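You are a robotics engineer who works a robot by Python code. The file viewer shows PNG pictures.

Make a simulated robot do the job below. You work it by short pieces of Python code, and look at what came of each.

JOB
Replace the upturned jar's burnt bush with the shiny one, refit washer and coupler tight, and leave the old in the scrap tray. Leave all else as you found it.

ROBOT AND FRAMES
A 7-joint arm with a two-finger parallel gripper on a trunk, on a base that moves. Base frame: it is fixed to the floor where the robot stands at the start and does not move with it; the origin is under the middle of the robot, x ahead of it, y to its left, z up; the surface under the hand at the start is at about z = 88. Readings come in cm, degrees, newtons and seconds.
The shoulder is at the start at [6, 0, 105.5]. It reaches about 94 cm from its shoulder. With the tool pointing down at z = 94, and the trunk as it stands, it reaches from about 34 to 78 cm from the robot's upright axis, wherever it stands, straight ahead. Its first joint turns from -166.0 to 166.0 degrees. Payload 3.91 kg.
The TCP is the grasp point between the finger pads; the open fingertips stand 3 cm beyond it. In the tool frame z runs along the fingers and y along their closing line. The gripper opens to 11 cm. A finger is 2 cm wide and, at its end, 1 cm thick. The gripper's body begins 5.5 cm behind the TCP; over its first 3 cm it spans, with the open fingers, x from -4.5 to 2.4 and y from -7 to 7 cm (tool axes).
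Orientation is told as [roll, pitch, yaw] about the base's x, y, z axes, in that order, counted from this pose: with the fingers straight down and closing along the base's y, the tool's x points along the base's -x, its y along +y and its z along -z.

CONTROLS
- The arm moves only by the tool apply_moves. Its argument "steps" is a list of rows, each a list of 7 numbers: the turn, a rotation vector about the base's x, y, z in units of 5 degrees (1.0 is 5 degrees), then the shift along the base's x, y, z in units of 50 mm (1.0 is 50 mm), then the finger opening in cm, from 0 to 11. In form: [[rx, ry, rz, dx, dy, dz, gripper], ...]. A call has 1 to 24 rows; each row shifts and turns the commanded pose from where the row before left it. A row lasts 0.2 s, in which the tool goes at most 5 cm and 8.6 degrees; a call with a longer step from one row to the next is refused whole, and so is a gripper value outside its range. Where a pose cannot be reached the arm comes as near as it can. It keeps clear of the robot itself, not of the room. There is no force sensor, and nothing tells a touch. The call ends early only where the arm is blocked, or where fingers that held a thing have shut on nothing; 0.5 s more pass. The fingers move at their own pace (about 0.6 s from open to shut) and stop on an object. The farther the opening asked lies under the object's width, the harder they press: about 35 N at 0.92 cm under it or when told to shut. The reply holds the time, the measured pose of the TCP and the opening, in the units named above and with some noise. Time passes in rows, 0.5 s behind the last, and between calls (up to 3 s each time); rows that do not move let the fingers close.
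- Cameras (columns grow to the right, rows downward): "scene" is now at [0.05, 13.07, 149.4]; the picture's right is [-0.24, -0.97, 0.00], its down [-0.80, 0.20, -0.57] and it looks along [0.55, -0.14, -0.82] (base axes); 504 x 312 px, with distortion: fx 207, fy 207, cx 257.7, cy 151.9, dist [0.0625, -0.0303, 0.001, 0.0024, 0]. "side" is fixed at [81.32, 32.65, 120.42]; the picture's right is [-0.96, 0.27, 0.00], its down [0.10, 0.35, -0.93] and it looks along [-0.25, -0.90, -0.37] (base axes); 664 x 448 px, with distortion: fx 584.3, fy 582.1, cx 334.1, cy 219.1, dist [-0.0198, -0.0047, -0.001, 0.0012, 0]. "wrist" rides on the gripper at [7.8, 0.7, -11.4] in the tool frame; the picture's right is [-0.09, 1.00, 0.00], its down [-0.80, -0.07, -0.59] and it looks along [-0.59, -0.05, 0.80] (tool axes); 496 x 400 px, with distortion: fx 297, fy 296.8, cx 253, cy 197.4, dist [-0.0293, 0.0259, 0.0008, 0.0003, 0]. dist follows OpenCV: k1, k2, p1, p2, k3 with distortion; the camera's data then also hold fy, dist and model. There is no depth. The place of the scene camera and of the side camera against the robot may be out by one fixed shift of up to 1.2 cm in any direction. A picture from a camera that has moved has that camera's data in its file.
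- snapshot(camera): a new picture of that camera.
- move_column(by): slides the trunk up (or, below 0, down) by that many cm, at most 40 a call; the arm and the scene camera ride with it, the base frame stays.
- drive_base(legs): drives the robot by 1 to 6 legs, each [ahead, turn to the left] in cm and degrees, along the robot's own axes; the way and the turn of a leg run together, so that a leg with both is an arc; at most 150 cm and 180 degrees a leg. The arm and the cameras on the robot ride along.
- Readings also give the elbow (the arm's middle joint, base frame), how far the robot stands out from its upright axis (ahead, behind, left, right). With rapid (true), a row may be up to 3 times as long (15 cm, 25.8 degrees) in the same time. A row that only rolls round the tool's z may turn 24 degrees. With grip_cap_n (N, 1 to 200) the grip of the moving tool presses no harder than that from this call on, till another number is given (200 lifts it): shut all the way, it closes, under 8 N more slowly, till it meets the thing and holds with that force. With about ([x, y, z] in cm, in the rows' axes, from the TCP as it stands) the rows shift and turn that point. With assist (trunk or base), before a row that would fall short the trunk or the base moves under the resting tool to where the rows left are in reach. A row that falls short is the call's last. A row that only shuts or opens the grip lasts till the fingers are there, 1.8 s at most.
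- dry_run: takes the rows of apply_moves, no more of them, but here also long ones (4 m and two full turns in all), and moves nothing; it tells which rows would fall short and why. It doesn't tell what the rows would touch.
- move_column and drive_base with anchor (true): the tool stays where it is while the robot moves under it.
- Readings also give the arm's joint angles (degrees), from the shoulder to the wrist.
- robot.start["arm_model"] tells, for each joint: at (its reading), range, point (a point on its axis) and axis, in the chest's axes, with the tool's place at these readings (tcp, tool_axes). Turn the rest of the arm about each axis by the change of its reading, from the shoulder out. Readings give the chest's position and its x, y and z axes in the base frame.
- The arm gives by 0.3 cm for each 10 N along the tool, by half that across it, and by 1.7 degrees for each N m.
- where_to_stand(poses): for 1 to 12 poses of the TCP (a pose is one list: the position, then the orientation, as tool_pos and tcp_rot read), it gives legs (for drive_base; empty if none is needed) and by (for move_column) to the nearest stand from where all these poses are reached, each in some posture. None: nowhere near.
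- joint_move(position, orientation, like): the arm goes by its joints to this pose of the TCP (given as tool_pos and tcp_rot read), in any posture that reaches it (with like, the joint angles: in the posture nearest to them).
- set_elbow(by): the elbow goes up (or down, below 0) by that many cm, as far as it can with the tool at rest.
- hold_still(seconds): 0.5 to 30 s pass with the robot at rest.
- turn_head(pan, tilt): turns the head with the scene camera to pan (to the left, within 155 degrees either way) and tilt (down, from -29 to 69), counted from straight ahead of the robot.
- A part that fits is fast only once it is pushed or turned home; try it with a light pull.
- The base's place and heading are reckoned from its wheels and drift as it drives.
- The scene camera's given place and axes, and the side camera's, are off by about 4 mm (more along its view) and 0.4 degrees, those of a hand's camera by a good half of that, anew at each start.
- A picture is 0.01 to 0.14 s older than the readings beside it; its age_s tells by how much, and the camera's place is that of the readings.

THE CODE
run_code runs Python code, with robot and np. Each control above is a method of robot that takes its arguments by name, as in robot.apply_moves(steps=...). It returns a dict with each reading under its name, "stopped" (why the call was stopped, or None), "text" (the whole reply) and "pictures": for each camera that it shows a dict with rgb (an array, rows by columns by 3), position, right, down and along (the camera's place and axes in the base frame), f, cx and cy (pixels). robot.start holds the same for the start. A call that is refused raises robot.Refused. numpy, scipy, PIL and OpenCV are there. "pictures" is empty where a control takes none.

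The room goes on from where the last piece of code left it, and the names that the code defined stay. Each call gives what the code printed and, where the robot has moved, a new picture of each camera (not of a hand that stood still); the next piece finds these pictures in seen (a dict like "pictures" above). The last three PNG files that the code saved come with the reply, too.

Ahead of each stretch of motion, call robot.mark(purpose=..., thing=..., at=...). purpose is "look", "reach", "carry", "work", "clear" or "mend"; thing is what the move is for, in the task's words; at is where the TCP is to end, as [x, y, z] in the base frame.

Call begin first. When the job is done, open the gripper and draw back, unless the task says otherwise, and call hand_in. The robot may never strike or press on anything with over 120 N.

Request:
begin()

```text
The code runs in /workdir/runs/start0.
time: 0.0
tool_pos: [20.87, -39.17, 104.38]
tcp_rot: [0.1, 0.1, 0.0]
grip_width: 11.01
joint angles: [37.2, 13.5, -36.5, 114.0, 9.7, 55.4, -78.5]
elbow: [14.25, -8.89, 141.7]
trunk travel left (down, up): [-50.0, 11.0]
robot x, y, heading: [0.1, 0.49, -0.1]
stands out: [25.9, 25.0, 25.8, 46.1]
chest position: [0.11, -0.0, 105.41]
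chest axes: [[1.0, 0.0, 0.0], [0.0, 1.0, 0.0], [0.0, 0.0, 1.0]]
head pan, tilt: [-14.1, 55.3]
at 0 s; pictures: scene, wrist, side
```

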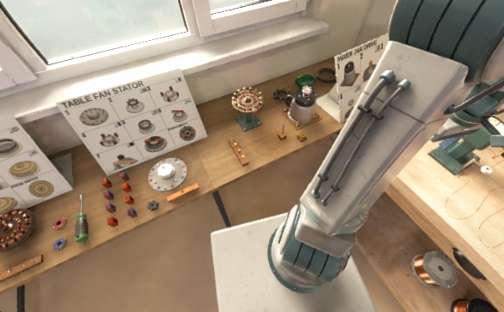

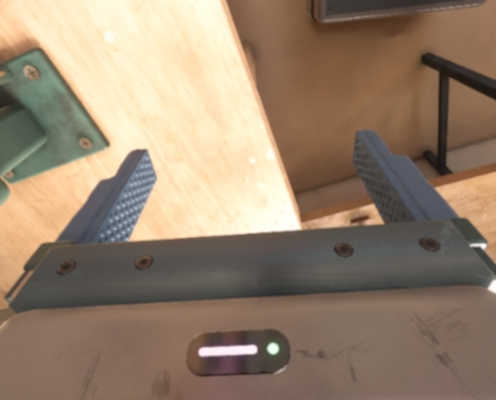

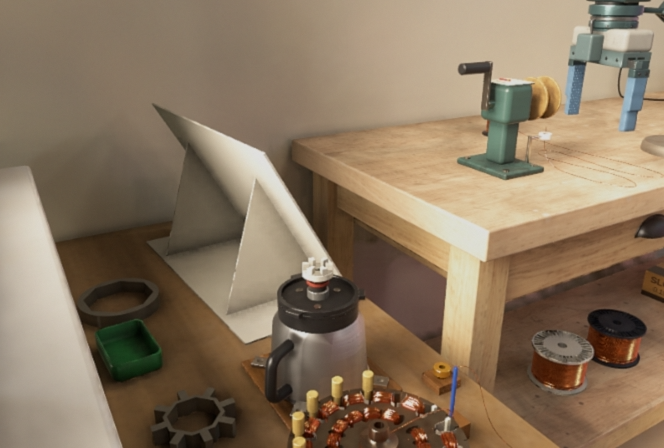

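```python
from PIL import Image
import cv2, json
s=robot.start
print(s.keys())
print(s['text'])
print(s['arm_model'])
P=s['pictures']
for k,p in P.items():
    print(k,{a:b for a,b in p.items() if a!='rgb'})
def crop(p,box,sc,name):
    im=Image.fromarray(p['rgb'] if isinstance(p,dict) else p).crop(box)
    im=im.resize((int(im.width*sc),int(im.height*sc)),Image.BICUBIC); im.save(name)
crop(P['scene'],(0,0,504,312),3,'a.png')
crop(P['scene'],(220,20,400,170),7,'b.png')
crop(P['side'],(220,230,500,448),5,'c.png')
```

```text
dict_keys(['stopped', 'text', 'time', 'tool_pos', 'tcp_rot', 'grip_width', 'joint angles', 'elbow', 'trunk travel left (down, up)', 'robot x, y, heading', 'stands out', 'chest position', 'chest axes', 'head pan, tilt', 'pictures', 'arm_model'])
time: 0.0
tool_pos: [20.87, -39.17, 104.38]
tcp_rot: [0.1, 0.1, 0.0]
grip_width: 11.01
joint angles: [37.2, 13.5, -36.5, 114.0, 9.7, 55.4, -78.5]
elbow: [14.25, -8.89, 141.7]
trunk travel left (down, up): [-50.0, 11.0]
robot x, y, heading: [0.1, 0.49, -0.1]
stands out: [25.9, 25.0, 25.8, 46.1]
chest position: [0.11, -0.0, 105.41]
chest axes: [[1.0, 0.0, 0.0], [0.0, 1.0, 0.0], [0.0, 0.0, 1.0]]
head pan, tilt: [-14.1, 55.3]
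{'at': [37.24, 13.51, -36.48, 114.04, 9.72, 55.41, -78.51], 'range': [[-164.0, 164.0], [-84.0, 118.0], [-147.0, 147.0], [2.0, 147.0], [-164.0, 164.0], [-115.0, 115.0], [-172.0, 172.0]], 'point': [[6.0, 0.0, -15.99], [6.0, 0.0, 0.01], [8.12, -1.61, 11.09], [14.06, -8.94, 36.25], [16.94, -19.92, 32.96], [20.85, -39.13, 19.45], [20.85, -39.13, 12.45]], 'axis': [[0.0, 0.0, -1.0], [0.6051, 0.7961, 0.0], [0.186, -0.1413, 0.9723], [0.9468, 0.2903, -0.1389], [0.1641, -0.8068, -0.5676], [0.98, 0.1992, 0.0001], [0.0001, -0.0001, -1.0]], 'slides': [False, False, False, False, False, False, False], 'tcp': [20.85, -39.13, -1.05], 'tool_axes': [[-1.0, 0.0, -0.0001], [0.0, 1.0, -0.0001], [0.0001, -0.0001, -1.0]]}
scene {'position': array([5.000e-02, 1.307e+01, 1.494e+02]), 'right': array([-0.2431, -0.97  ,  0.    ]), 'down': array([-0.7971,  0.1998, -0.5698]), 'along': array([ 0.5527, -0.1385, -0.8218]), 'f': 207.0, 'cx': 257.7, 'cy': 151.9, 'fy': 207.0, 'dist': array([ 0.0625, -0.0303,  0.001 ,  0.0024,  0.    ]), 'model': 'radial', 'age_s': 0.034}
wrist {'position': array([ 13.02, -38.13, 115.86]), 'right': array([8.840e-02, 9.961e-01, 3.000e-04]), 'down': array([ 0.8003, -0.0711,  0.5954]), 'along': array([ 0.5931, -0.0523, -0.8034]), 'f': 297.0, 'cx': 253.0, 'cy': 197.4, 'fy': 296.8, 'dist': array([-0.0293,  0.0259,  0.0008,  0.0003,  0.    ]), 'model': 'radial', 'age_s': 0.031}
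side {'position': array([ 81.32,  32.65, 120.42]), 'right': array([-0.9625,  0.2712,  0.    ]), 'down': array([ 0.0997,  0.3538, -0.93  ]), 'along': array([-0.2522, -0.8952, -0.3675]), 'f': 584.3, 'cx': 334.1, 'cy': 219.1, 'fy': 582.1, 'dist': array([-0.0198, -0.0047, -0.001 ,  0.0012,  0.    ]), 'model': 'radial', 'age_s': 0.101}
at 0 s; pictures: a.png, b.png, c.png
```

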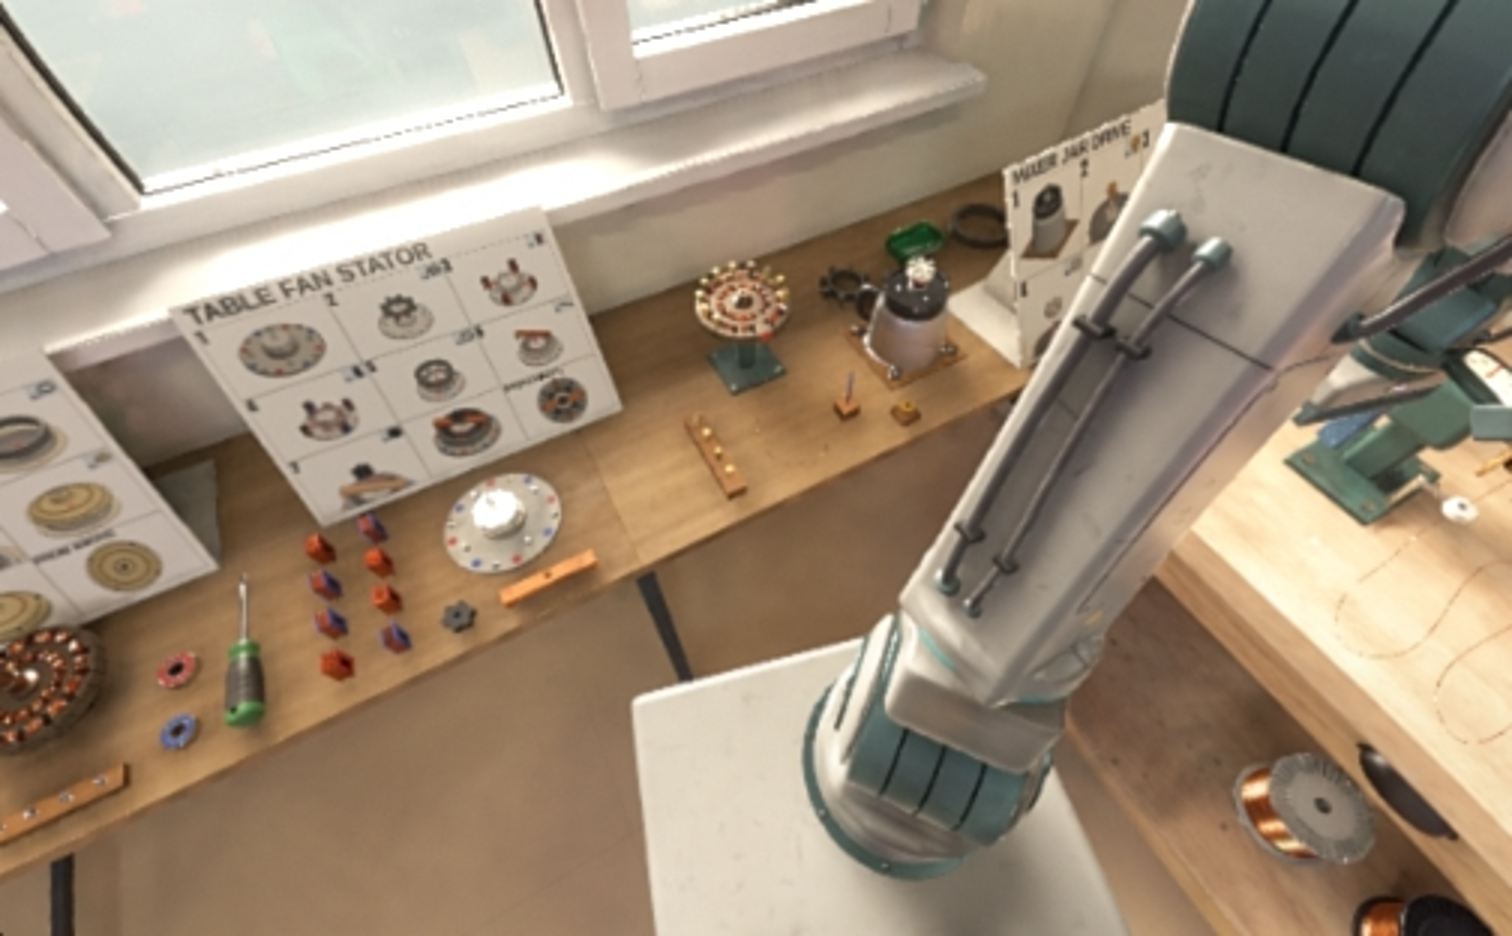

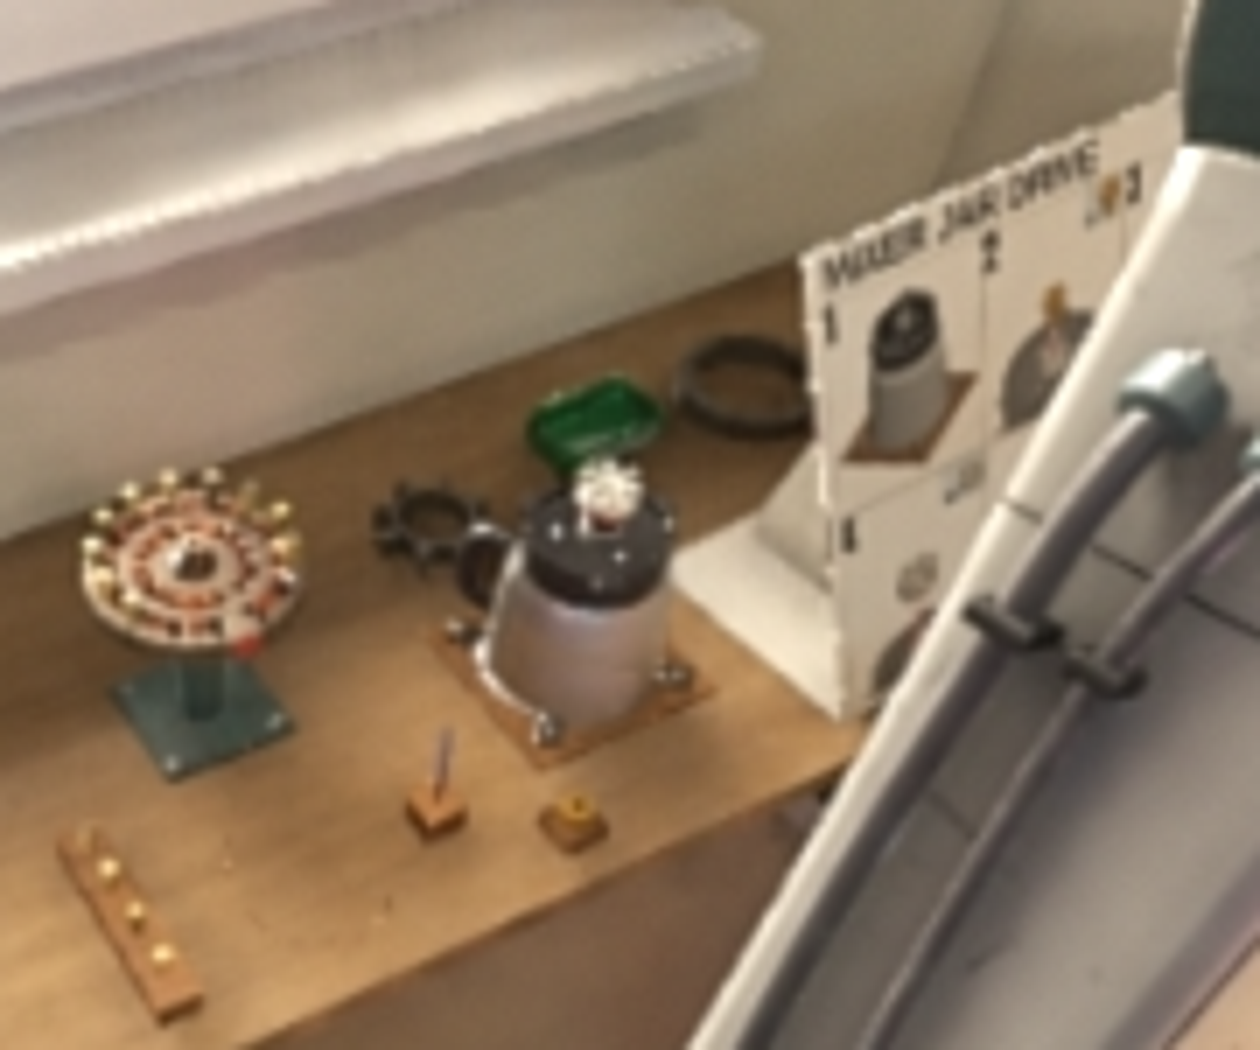

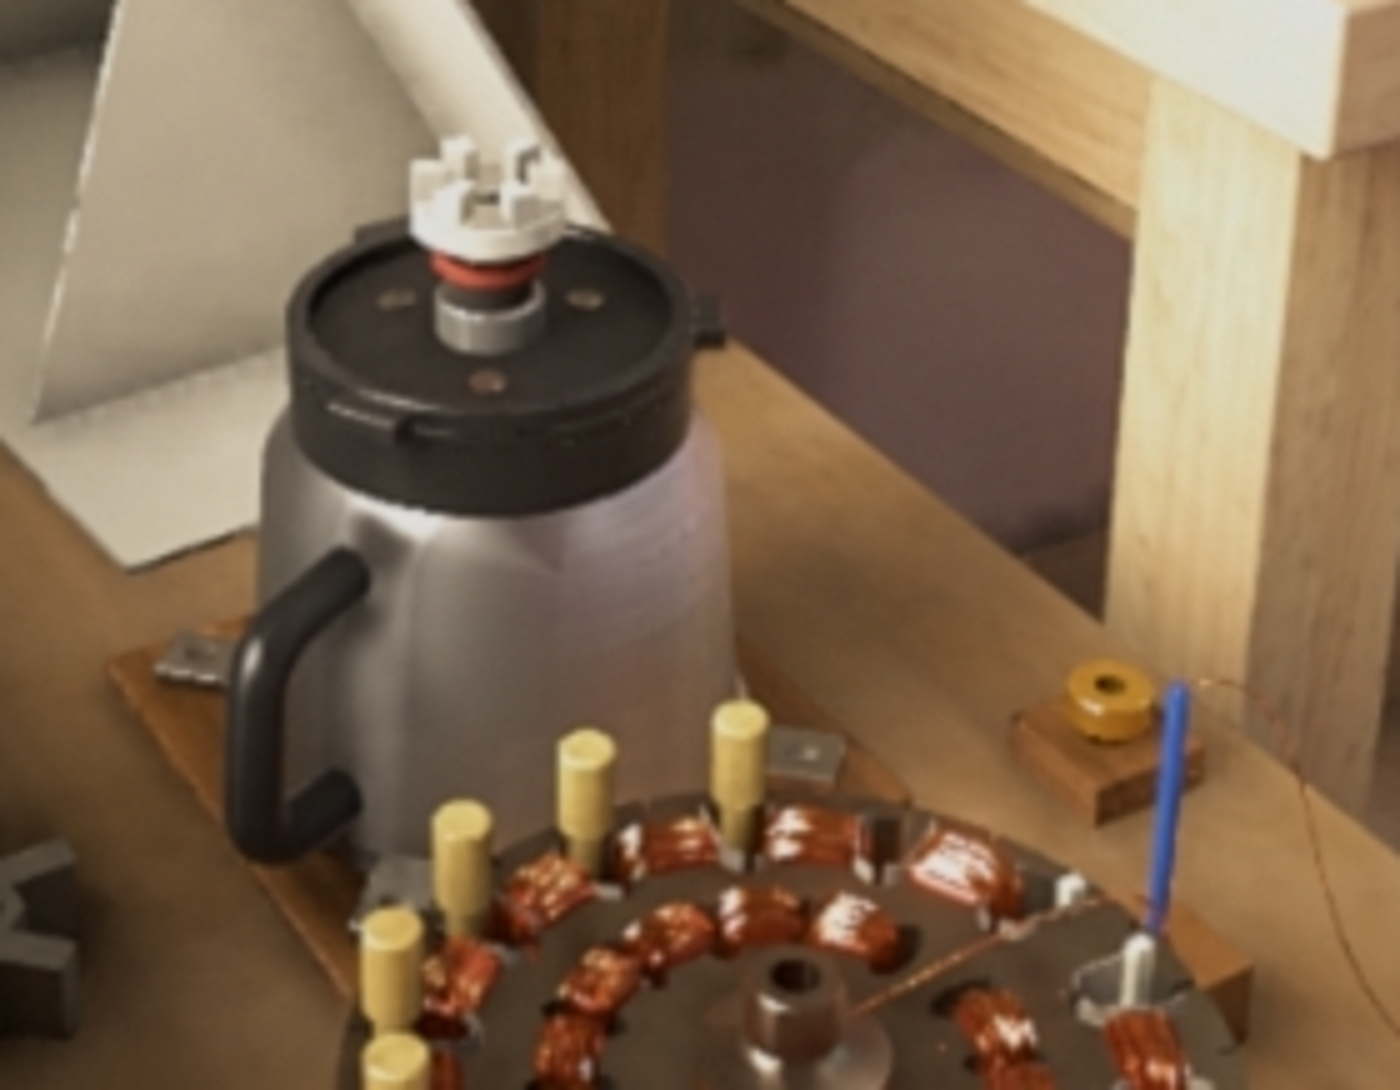

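```python
from scipy.spatial.transform import Rotation as Rot
def K(p): return np.array([[p['f'],0,p['cx']],[0,p.get('fy',p['f']),p['cy']],[0,0,1.]])
def Rc(p):
    M=np.array([p['right'],p['down'],p['along']],float)
    u,_,vt=np.linalg.svd(M); return u@vt
def ray(p,uv):
    x=cv2.undistortPoints(np.array([[uv]],float),K(p),np.array(p['dist'],float))[0,0]
    d=Rc(p).T@np.array([x[0],x[1],1]); return np.array(p['position'],float),d/np.linalg.norm(d)
def proj(p,X):
    X=np.atleast_2d(np.array(X,float)); c=(X-np.array(p['position']))@Rc(p).T
    return cv2.projectPoints(c,np.zeros(3),np.zeros(3),K(p),np.array(p['dist'],float))[0][:,0]
def onz(p,uv,z):
    o,d=ray(p,uv); return o+d*(z-o[2])/d[2]
def tri(*obs):
    A=np.zeros((3,3));b=np.zeros(3);rs=[]
    for p,uv in obs:
        o,d=ray(p,uv);M=np.eye(3)-np.outer(d,d);A+=M;b+=M@o;rs.append((o,M))
    X=np.linalg.solve(A,b); return X.round(2),[round(float(np.linalg.norm(M@(X-o))),2) for o,M in rs]
def avg(cam,n=6):
    ps=[robot.snapshot(camera=cam)['pictures'][cam] for i in range(n)]
    p=dict(ps[-1]); p['rgb']=np.mean([q['rgb'].astype(float) for q in ps],0).round().astype(np.uint8)
    for k in ('position','right','down','along'): p[k]=np.mean([q[k] for q in ps],0)
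    return p
np.set_printoptions(suppress=True,precision=2,linewidth=150)
S0=avg('scene');D0=avg('side')
sb=lambda x,y:(220+x/7-.5,20+y/7-.5)
sc_=lambda x,y:(220+x/5-.5,230+y/5-.5)
print('coupler',tri((S0,sb(608,485)),(D0,sc_(487,185))))
print('new bush',tri((S0,sb(577,803)),(D0,sc_(1110,683))))
print('blue top',tri((S0,sb(449,730)),(D0,sc_(1178,685))))
print('tray',tri((S0,sb(595,415)),(D0,(128,342))))
print('ring',tri((S0,sb(745,375)),(D0,(119,298))))
print('gear',tri((S0,sb(435,515)),(D0,(193,414))))
print('stator',tri((S0,sb(193,555)),(D0,sc_(795,975))))
print('card base corner',tri((S0,sb(668,562)),(D0,sc_(130,570))))
print('card top corner',tri((S0,sb(803,258)),(D0,(263,152))))
print('board corner',tri((S0,sb(715,692)),(D0,sc_(740,635))))
print(robot.snapshot(camera='scene')['text'])
crop(D0,(0,0,664,448),2,'a.png')
crop(D0,(280,245,360,315),14,'b.png')
crop(S0,(325,25,400,130),10,'c.png')
```

```text
coupler (array([ 66.87, -25.47,  90.75]), [0.2, 0.2])
new bush (array([ 52.79, -20.53,  77.85]), [0.12, 0.12])
blue top (array([ 55.59, -12.29,  83.99]), [0.18, 0.18])
tray (array([ 89.51, -35.9 ,  77.96]), [0.18, 0.18])
ring (array([ 91.48, -49.38,  77.58]), [0.03, 0.03])
gear (array([ 82.21, -20.55,  77.22]), [0.17, 0.17])
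stator (array([68.47,  0.32, 89.73]), [0.5, 0.5])
card base corner (array([ 74.63, -36.29,  75.22]), [0.19, 0.19])
card top corner (array([ 70.73, -36.59, 101.54]), [0.29, 0.29])
board corner (array([ 59.56, -31.99,  75.3 ]), [2.22, 2.22])
taken
at 0 s; pictures: a.png, b.png, c.png
```

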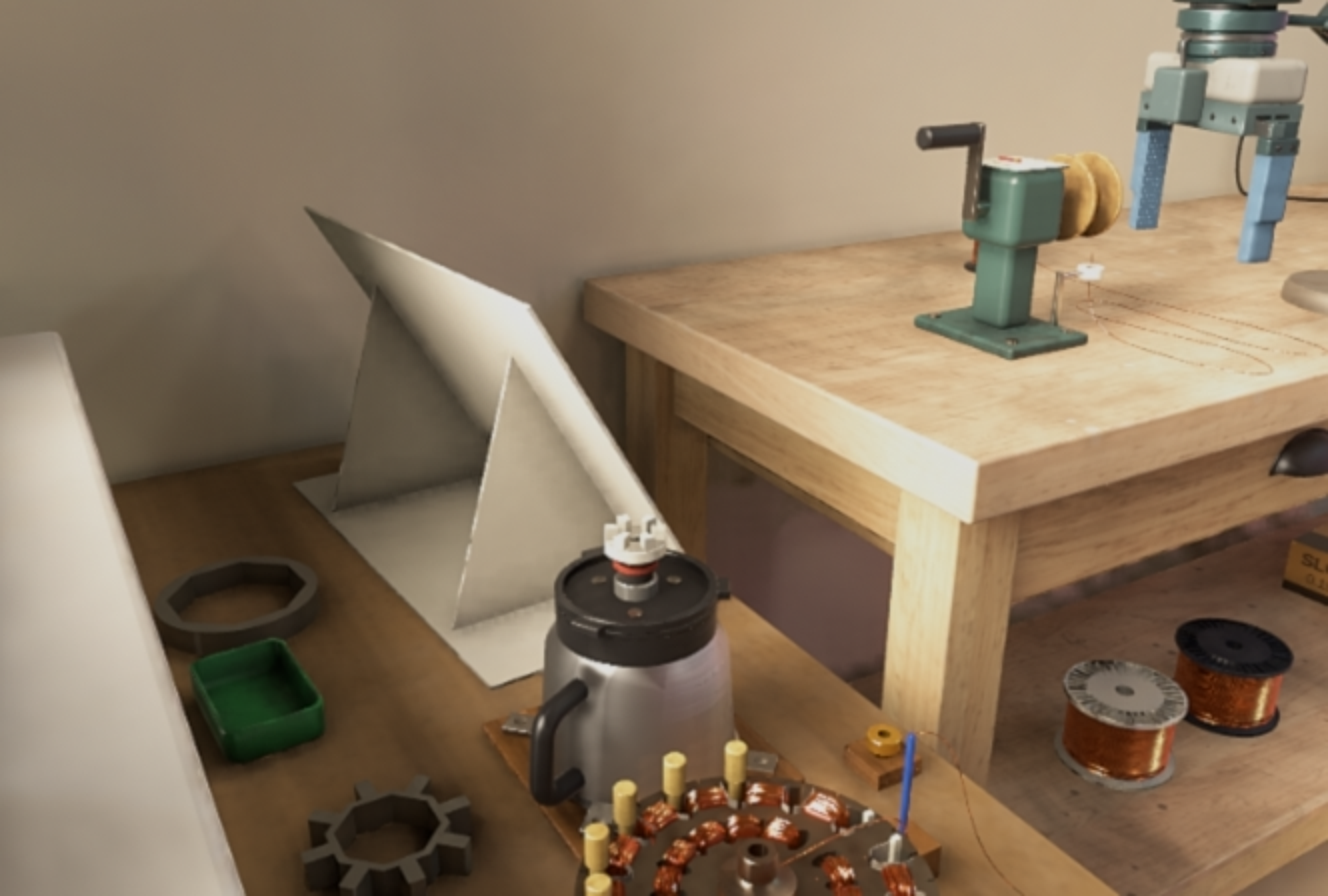

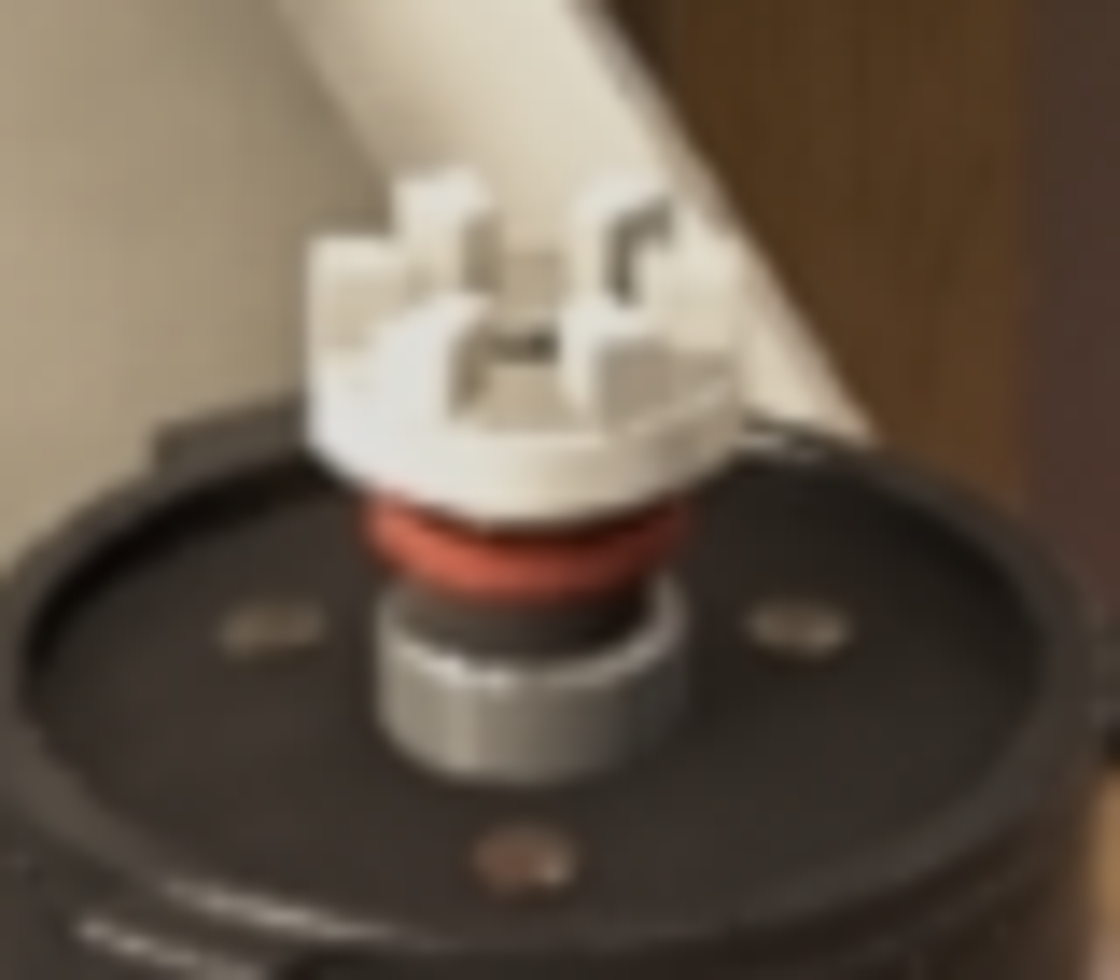

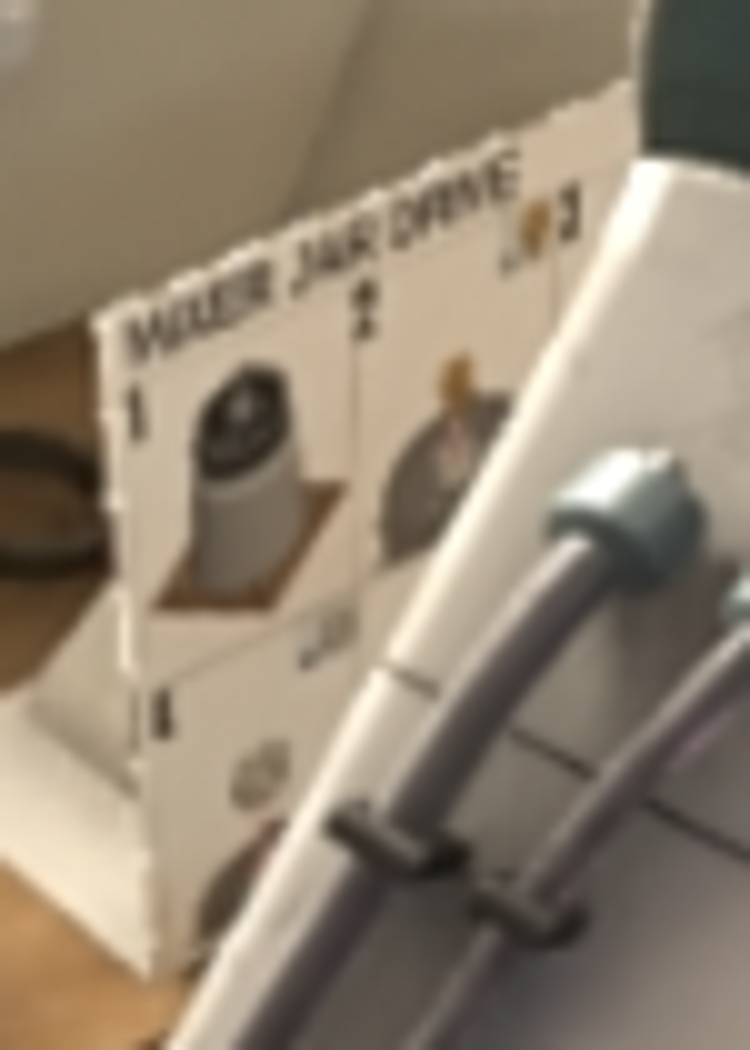

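```python
sa=lambda x,y:(x/3-.5,y/3-.5); da=lambda x,y:(x/2-.5,y/2-.5)
for uv in [(0,868),(640,562),(1020,380)]: print('bench front',onz(S0,sa(*uv),75))
for uv in [(600,312),(1000,172)]: print('bench back',onz(S0,sa(*uv),75))
for uv in [(735,600),(1085,895),(115,487),(340,443)]: print('bench side cam',onz(D0,da(*uv),75))
for uv in [(585,282),(978,462),(1327,380)]: print('workbench',onz(D0,da(*uv),88))
print('sill corner',tri((S0,sa(985,75)),(D0,da(58,335))))
print('card low front',onz(S0,sb(843,720),75), 'far base',onz(D0,da(294,483),75))
print('card far top',onz(D0,da(304,206),101.5))
for uv in [(190,663),(280,638),(322,703),(232,732)]: print('tray',onz(D0,da(*uv),78))
for uv in [(915,320),(1012,350),(1088,335)]: print('winder',onz(D0,da(*uv),89))
print('tcp side',proj(D0,[[20.87,-39.17+5.5,101.38],[20.87,-39.17-5.5,101.38]])*2+1)
print(robot.where_to_stand(poses=[[66.9,-25.5,93,0,0,0],[52.8,-20.5,80,0,0,0],[89.5,-35.9,82,0,0,0]]))
print(robot.where_to_stand(poses=[[66.9,-25.5,93,0,0,0],[52.8,-20.5,80,0,0,0]]))
# top view
def ortho(p,z,x0,x1,y0,y1,sc,name):
    xs=np.arange(x1,x0,-1/sc);ys=np.arange(y1,y0,-1/sc)
    Y,X=np.meshgrid(ys,xs);uv=proj(p,np.c_[X.ravel(),Y.ravel(),np.full(X.size,z)]).reshape(X.shape+(2,)).astype(np.float32)
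    im=cv2.remap(p['rgb'],uv[...,0],uv[...,1],cv2.INTER_CUBIC).copy()
    st=10 if x1-x0>40 else (5 if x1-x0>12 else 1)
    for x in range(int(np.ceil(x0/st))*st,int(np.floor(x1))+1,st):
        r=int((x1-x)*sc);cv2.line(im,(0,r),(im.shape[1],r),(0,255,255),1);cv2.putText(im,str(x),(2,r-2),0,.5,(0,0,255),1)
    for y in range(int(np.ceil(y0/st))*st,int(np.floor(y1))+1,st):
        c=int((y1-y)*sc);cv2.line(im,(c,0),(c,im.shape[0]),(0,255,255),1);cv2.putText(im,str(y),(c+2,12),0,.5,(0,0,255),1)
    if name: Image.fromarray(im).save(name)
    return im
ortho(S0,75,30,110,-70,30,11,'a.png');ortho(D0,75,30,110,-70,30,11,'b.png')
```

```text
bench front [20.61 88.19 75.  ]
bench front [38.27 21.56 75.  ]
bench front [ 55.08 -40.56  75.  ]
bench back [87.06 22.4  75.  ]
bench back [108.91 -62.54  75.  ]
bench side cam [ 54.53 -43.43  75.  ]
bench side cam [46.85 -8.11 75.  ]
bench side cam [104.96 -80.29  75.  ]
bench side cam [ 83.77 -86.29  75.  ]
workbench [ 55.02 -96.33  88.  ]
workbench [ 38.91 -35.96  88.  ]
workbench [  0.18 -44.25  88.  ]
sill corner (array([ 99.8 , -47.57,  99.19]), [0.06, 0.06])
card low front [ 57.25 -41.85  75.  ] far base [ 88.27 -76.65  75.  ]
card far top [ 84.43 -77.38 101.5 ]
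tray [ 94.05 -40.07  78.  ]
tray [ 88.32 -41.81  78.  ]
tray [ 85.55 -32.93  78.  ]
tray [ 90.85 -31.21  78.  ]
winder [ 27.68 -68.23  89.  ]
winder [ 23.81 -56.71  89.  ]
winder [ 14.28 -59.03  89.  ]
tcp side [[1242.85  271.54]
 [1143.71  240.03]]
{'stopped': None, 'text': 'legs: [[0.0, -33.7], [27.04, 0.0], [0.0, 33.7]]\nby: 10.0', 'legs': [[0.0, -33.7], [27.04, 0.0], [0.0, 33.7]], 'by': 10.0, 'pictures': {}}
{'stopped': None, 'text': 'legs: [[0.0, -45.0], [10.61, 0.0], [0.0, 45.0]]\nby: 0.0', 'legs': [[0.0, -45.0], [10.61, 0.0], [0.0, 45.0]], 'by': 0.0, 'pictures': {}}
at 0 s; pictures: scene, wrist, side, a.png, b.png
```

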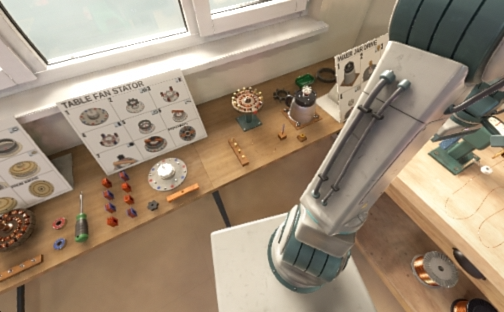

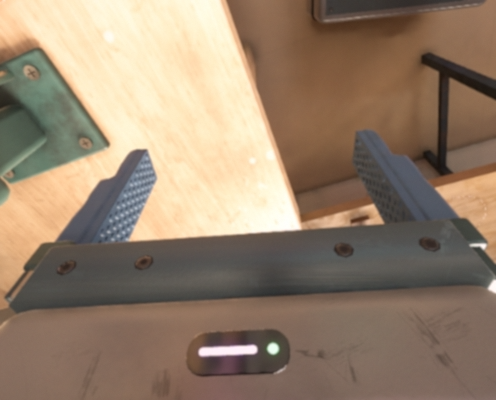

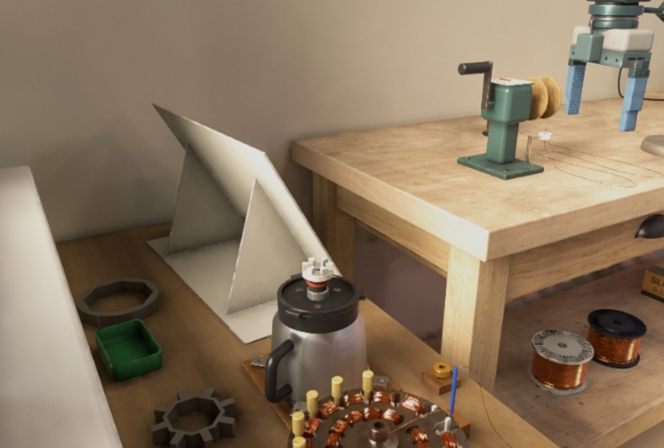

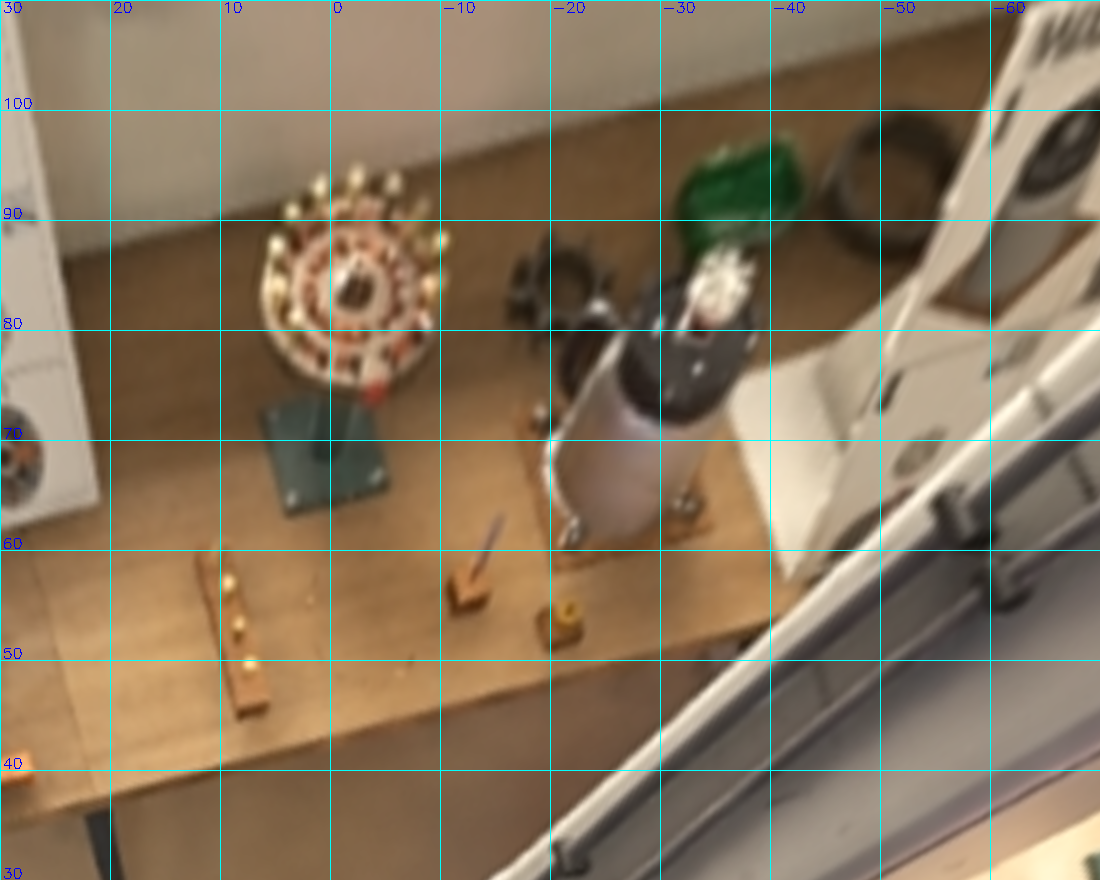

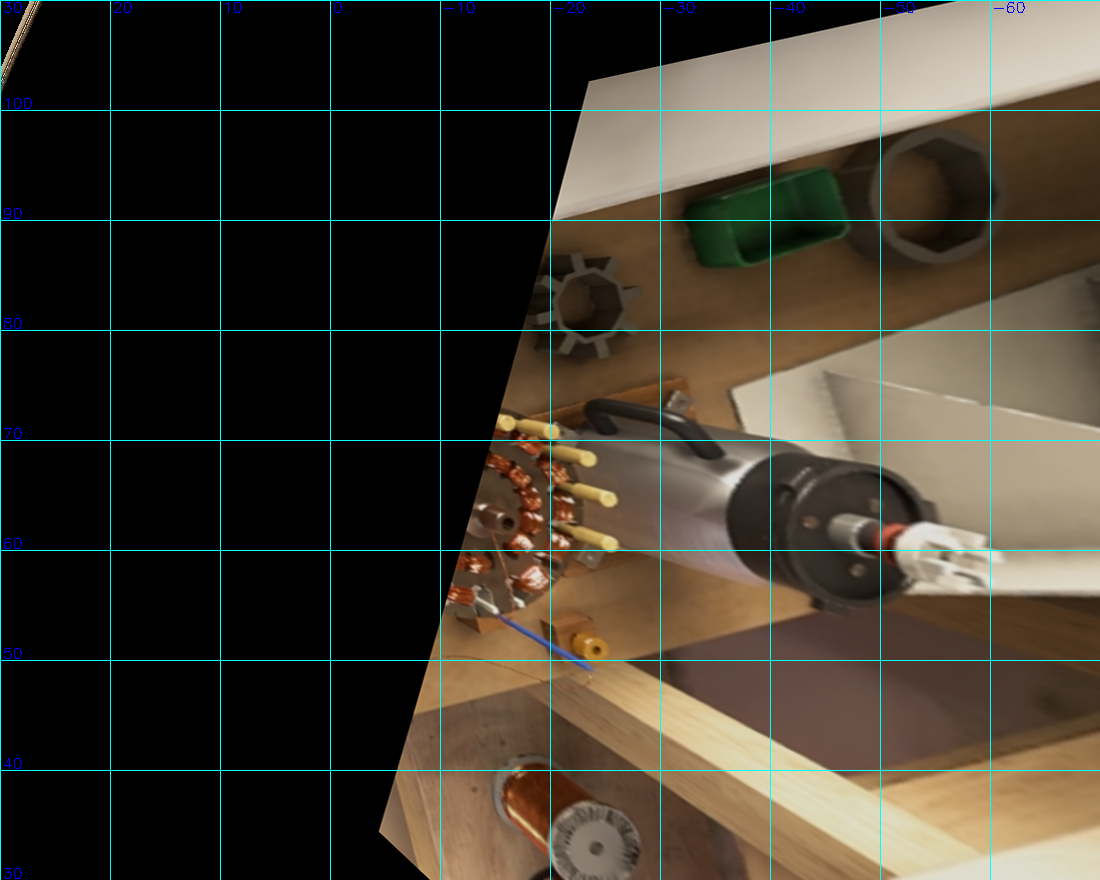

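```python
W0=avg('wrist')
for z in (0,10,20,30): print('base corner',z,onz(W0,(315,22),z),onz(W0,(482,5),z))
for z in (70,75,80,85,89.4): print('plate',z,onz(S0,sa(635,698),z),onz(S0,sa(860,640),z),onz(S0,sa(655,935),z),onz(S0,sa(1055,770),z),onz(S0,sa(1128,935),z))
print('leg',onz(S0,sa(645,575),72),onz(W0,(428,58),0),onz(W0,(430,155),0),onz(W0,(442,172),0))
for z in (0,20,40,50): print(onz(S0,sa(685,678),z))
print('wb edge',onz(W0,(228,0),88),onz(W0,(300,225),88), onz(S0,sa(1195,530),88), onz(S0,sa(1510,800),88))
print('bench edge',onz(W0,(303,222),75),onz(W0,(495,172),75))
crop(W0,(0,0,496,400),2.5,'a.png')
crop(D0,(540,0,664,150),7,'b.png')
```

```text
base corner 0 [ 26.47 -18.16   0.  ] [26.66 36.23  0.  ]
base corner 10 [ 25.31 -19.88  10.  ] [25.48 29.81 10.  ]
base corner 20 [ 24.15 -21.61  20.  ] [24.3  23.39 20.  ]
base corner 30 [ 22.99 -23.33  30.  ] [23.13 16.98 30.  ]
plate 70 [23.04 24.84 70.  ] [23.09 -3.99 70.  ] [ 0.17 25.43 70.  ] [  3.96 -20.58  70.  ] [-10.93 -20.19  70.  ]
plate 75 [21.6 24.1 75. ] [21.64 -2.92 75.  ] [ 0.17 24.65 75.  ] [  3.71 -18.46  75.  ] [-10.24 -18.1   75.  ]
plate 80 [20.15 23.36 80.  ] [20.19 -1.84 80.  ] [ 0.16 23.87 80.  ] [  3.47 -16.34  80.  ] [ -9.55 -16.    80.  ]
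plate 85 [18.7  22.62 85.  ] [18.74 -0.77 85.  ] [ 0.15 23.09 85.  ] [  3.22 -14.22  85.  ] [ -8.86 -13.91  85.  ]
plate 89.4 [17.43 21.97 89.4 ] [17.46  0.18 89.4 ] [ 0.14 22.41 89.4 ] [  3.   -12.36  89.4 ] [ -8.25 -12.06  89.4 ]
leg [37.76 21.48 72.  ] [41.41 23.05  0.  ] [82.18 34.29  0.  ] [91.7  42.16 -0.  ]
[44.85 23.45  0.  ]
[38.85 22.06 20.  ]
[32.85 20.67 40.  ]
[29.86 19.97 50.  ]
wb edge [ 14.13 -40.2   88.  ] [ 38.4  -34.45  88.  ] [ 20.94 -39.22  88.  ] [ -8.27 -49.3   88.  ]
bench edge [ 49.56 -32.19  75.  ] [41.51 -1.26 75.  ]
at 0 s; pictures: a.png, b.png
```

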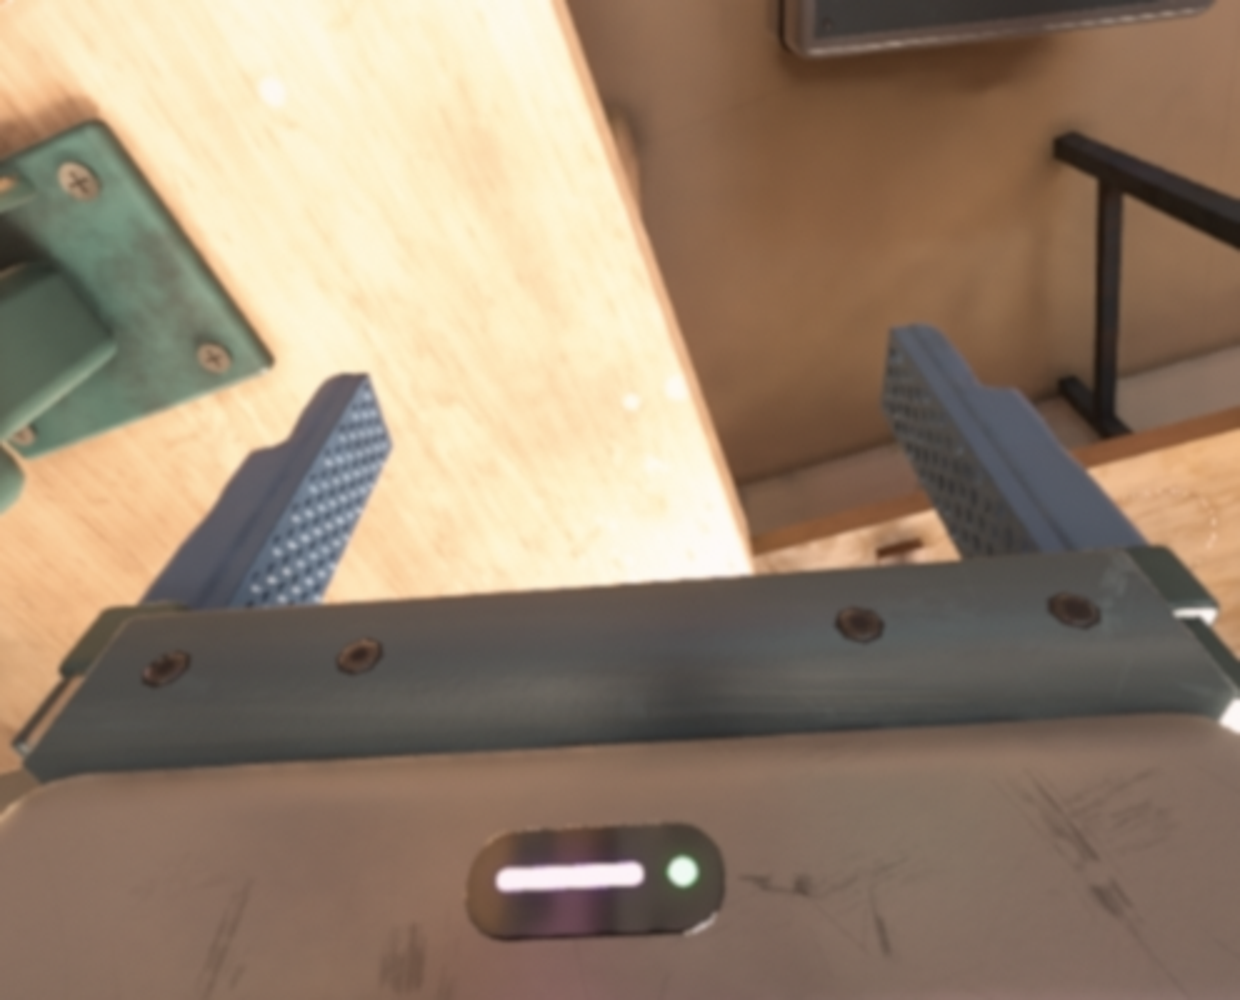

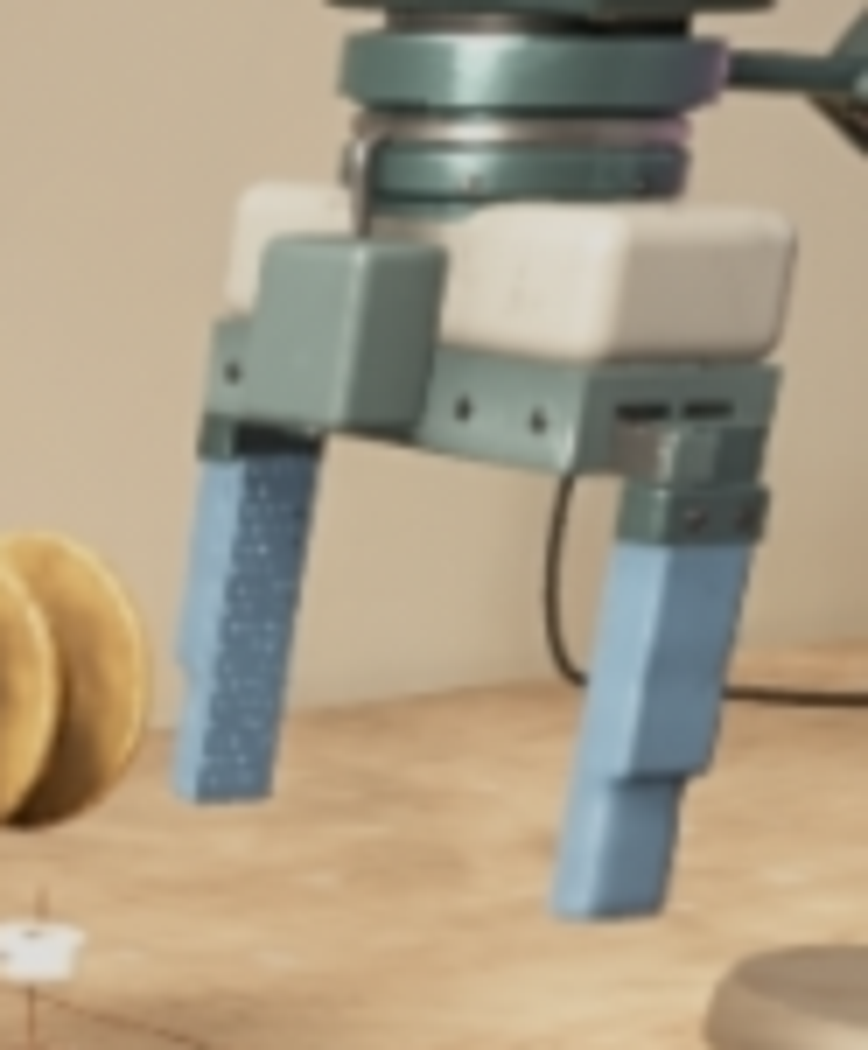

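```python
robot.mark(purpose='reach',thing='coupler',at=[66.5,-25,100])
r=robot.drive_base(legs=[[19,-15]])
print(r['text'])
S1=avg('scene');W1=avg('wrist');D1=avg('side');R1=r
crop(S1,(0,0,504,312),3,'a.png');crop(S1,(290,20,420,170),7,'b.png');crop(W1,(0,0,496,400),2,'c.png')
```

```text
time: 1.8
tool_pos: [29.48, -45.38, 104.25]
tcp_rot: [0.0, 0.0, -14.5]
grip_width: 11.01
joint angles: [37.3, 13.6, -36.5, 114.1, 9.8, 55.4, -78.6]
elbow: [30.5, -14.57, 141.93]
trunk travel left (down, up): [-50.0, 11.0]
robot x, y, heading: [19.24, -2.43, -14.4]
stands out: [25.8, 25.2, 25.8, 46.1]
chest position: [19.02, -2.35, 105.44]
chest axes: [[0.9686, -0.2485, -0.0002], [0.2485, 0.9686, 0.0001], [0.0002, -0.0001, 1.0]]
head pan, tilt: [-14.1, 55.3]
at 2 s; pictures: scene, wrist, side, a.png, b.png, c.png
```

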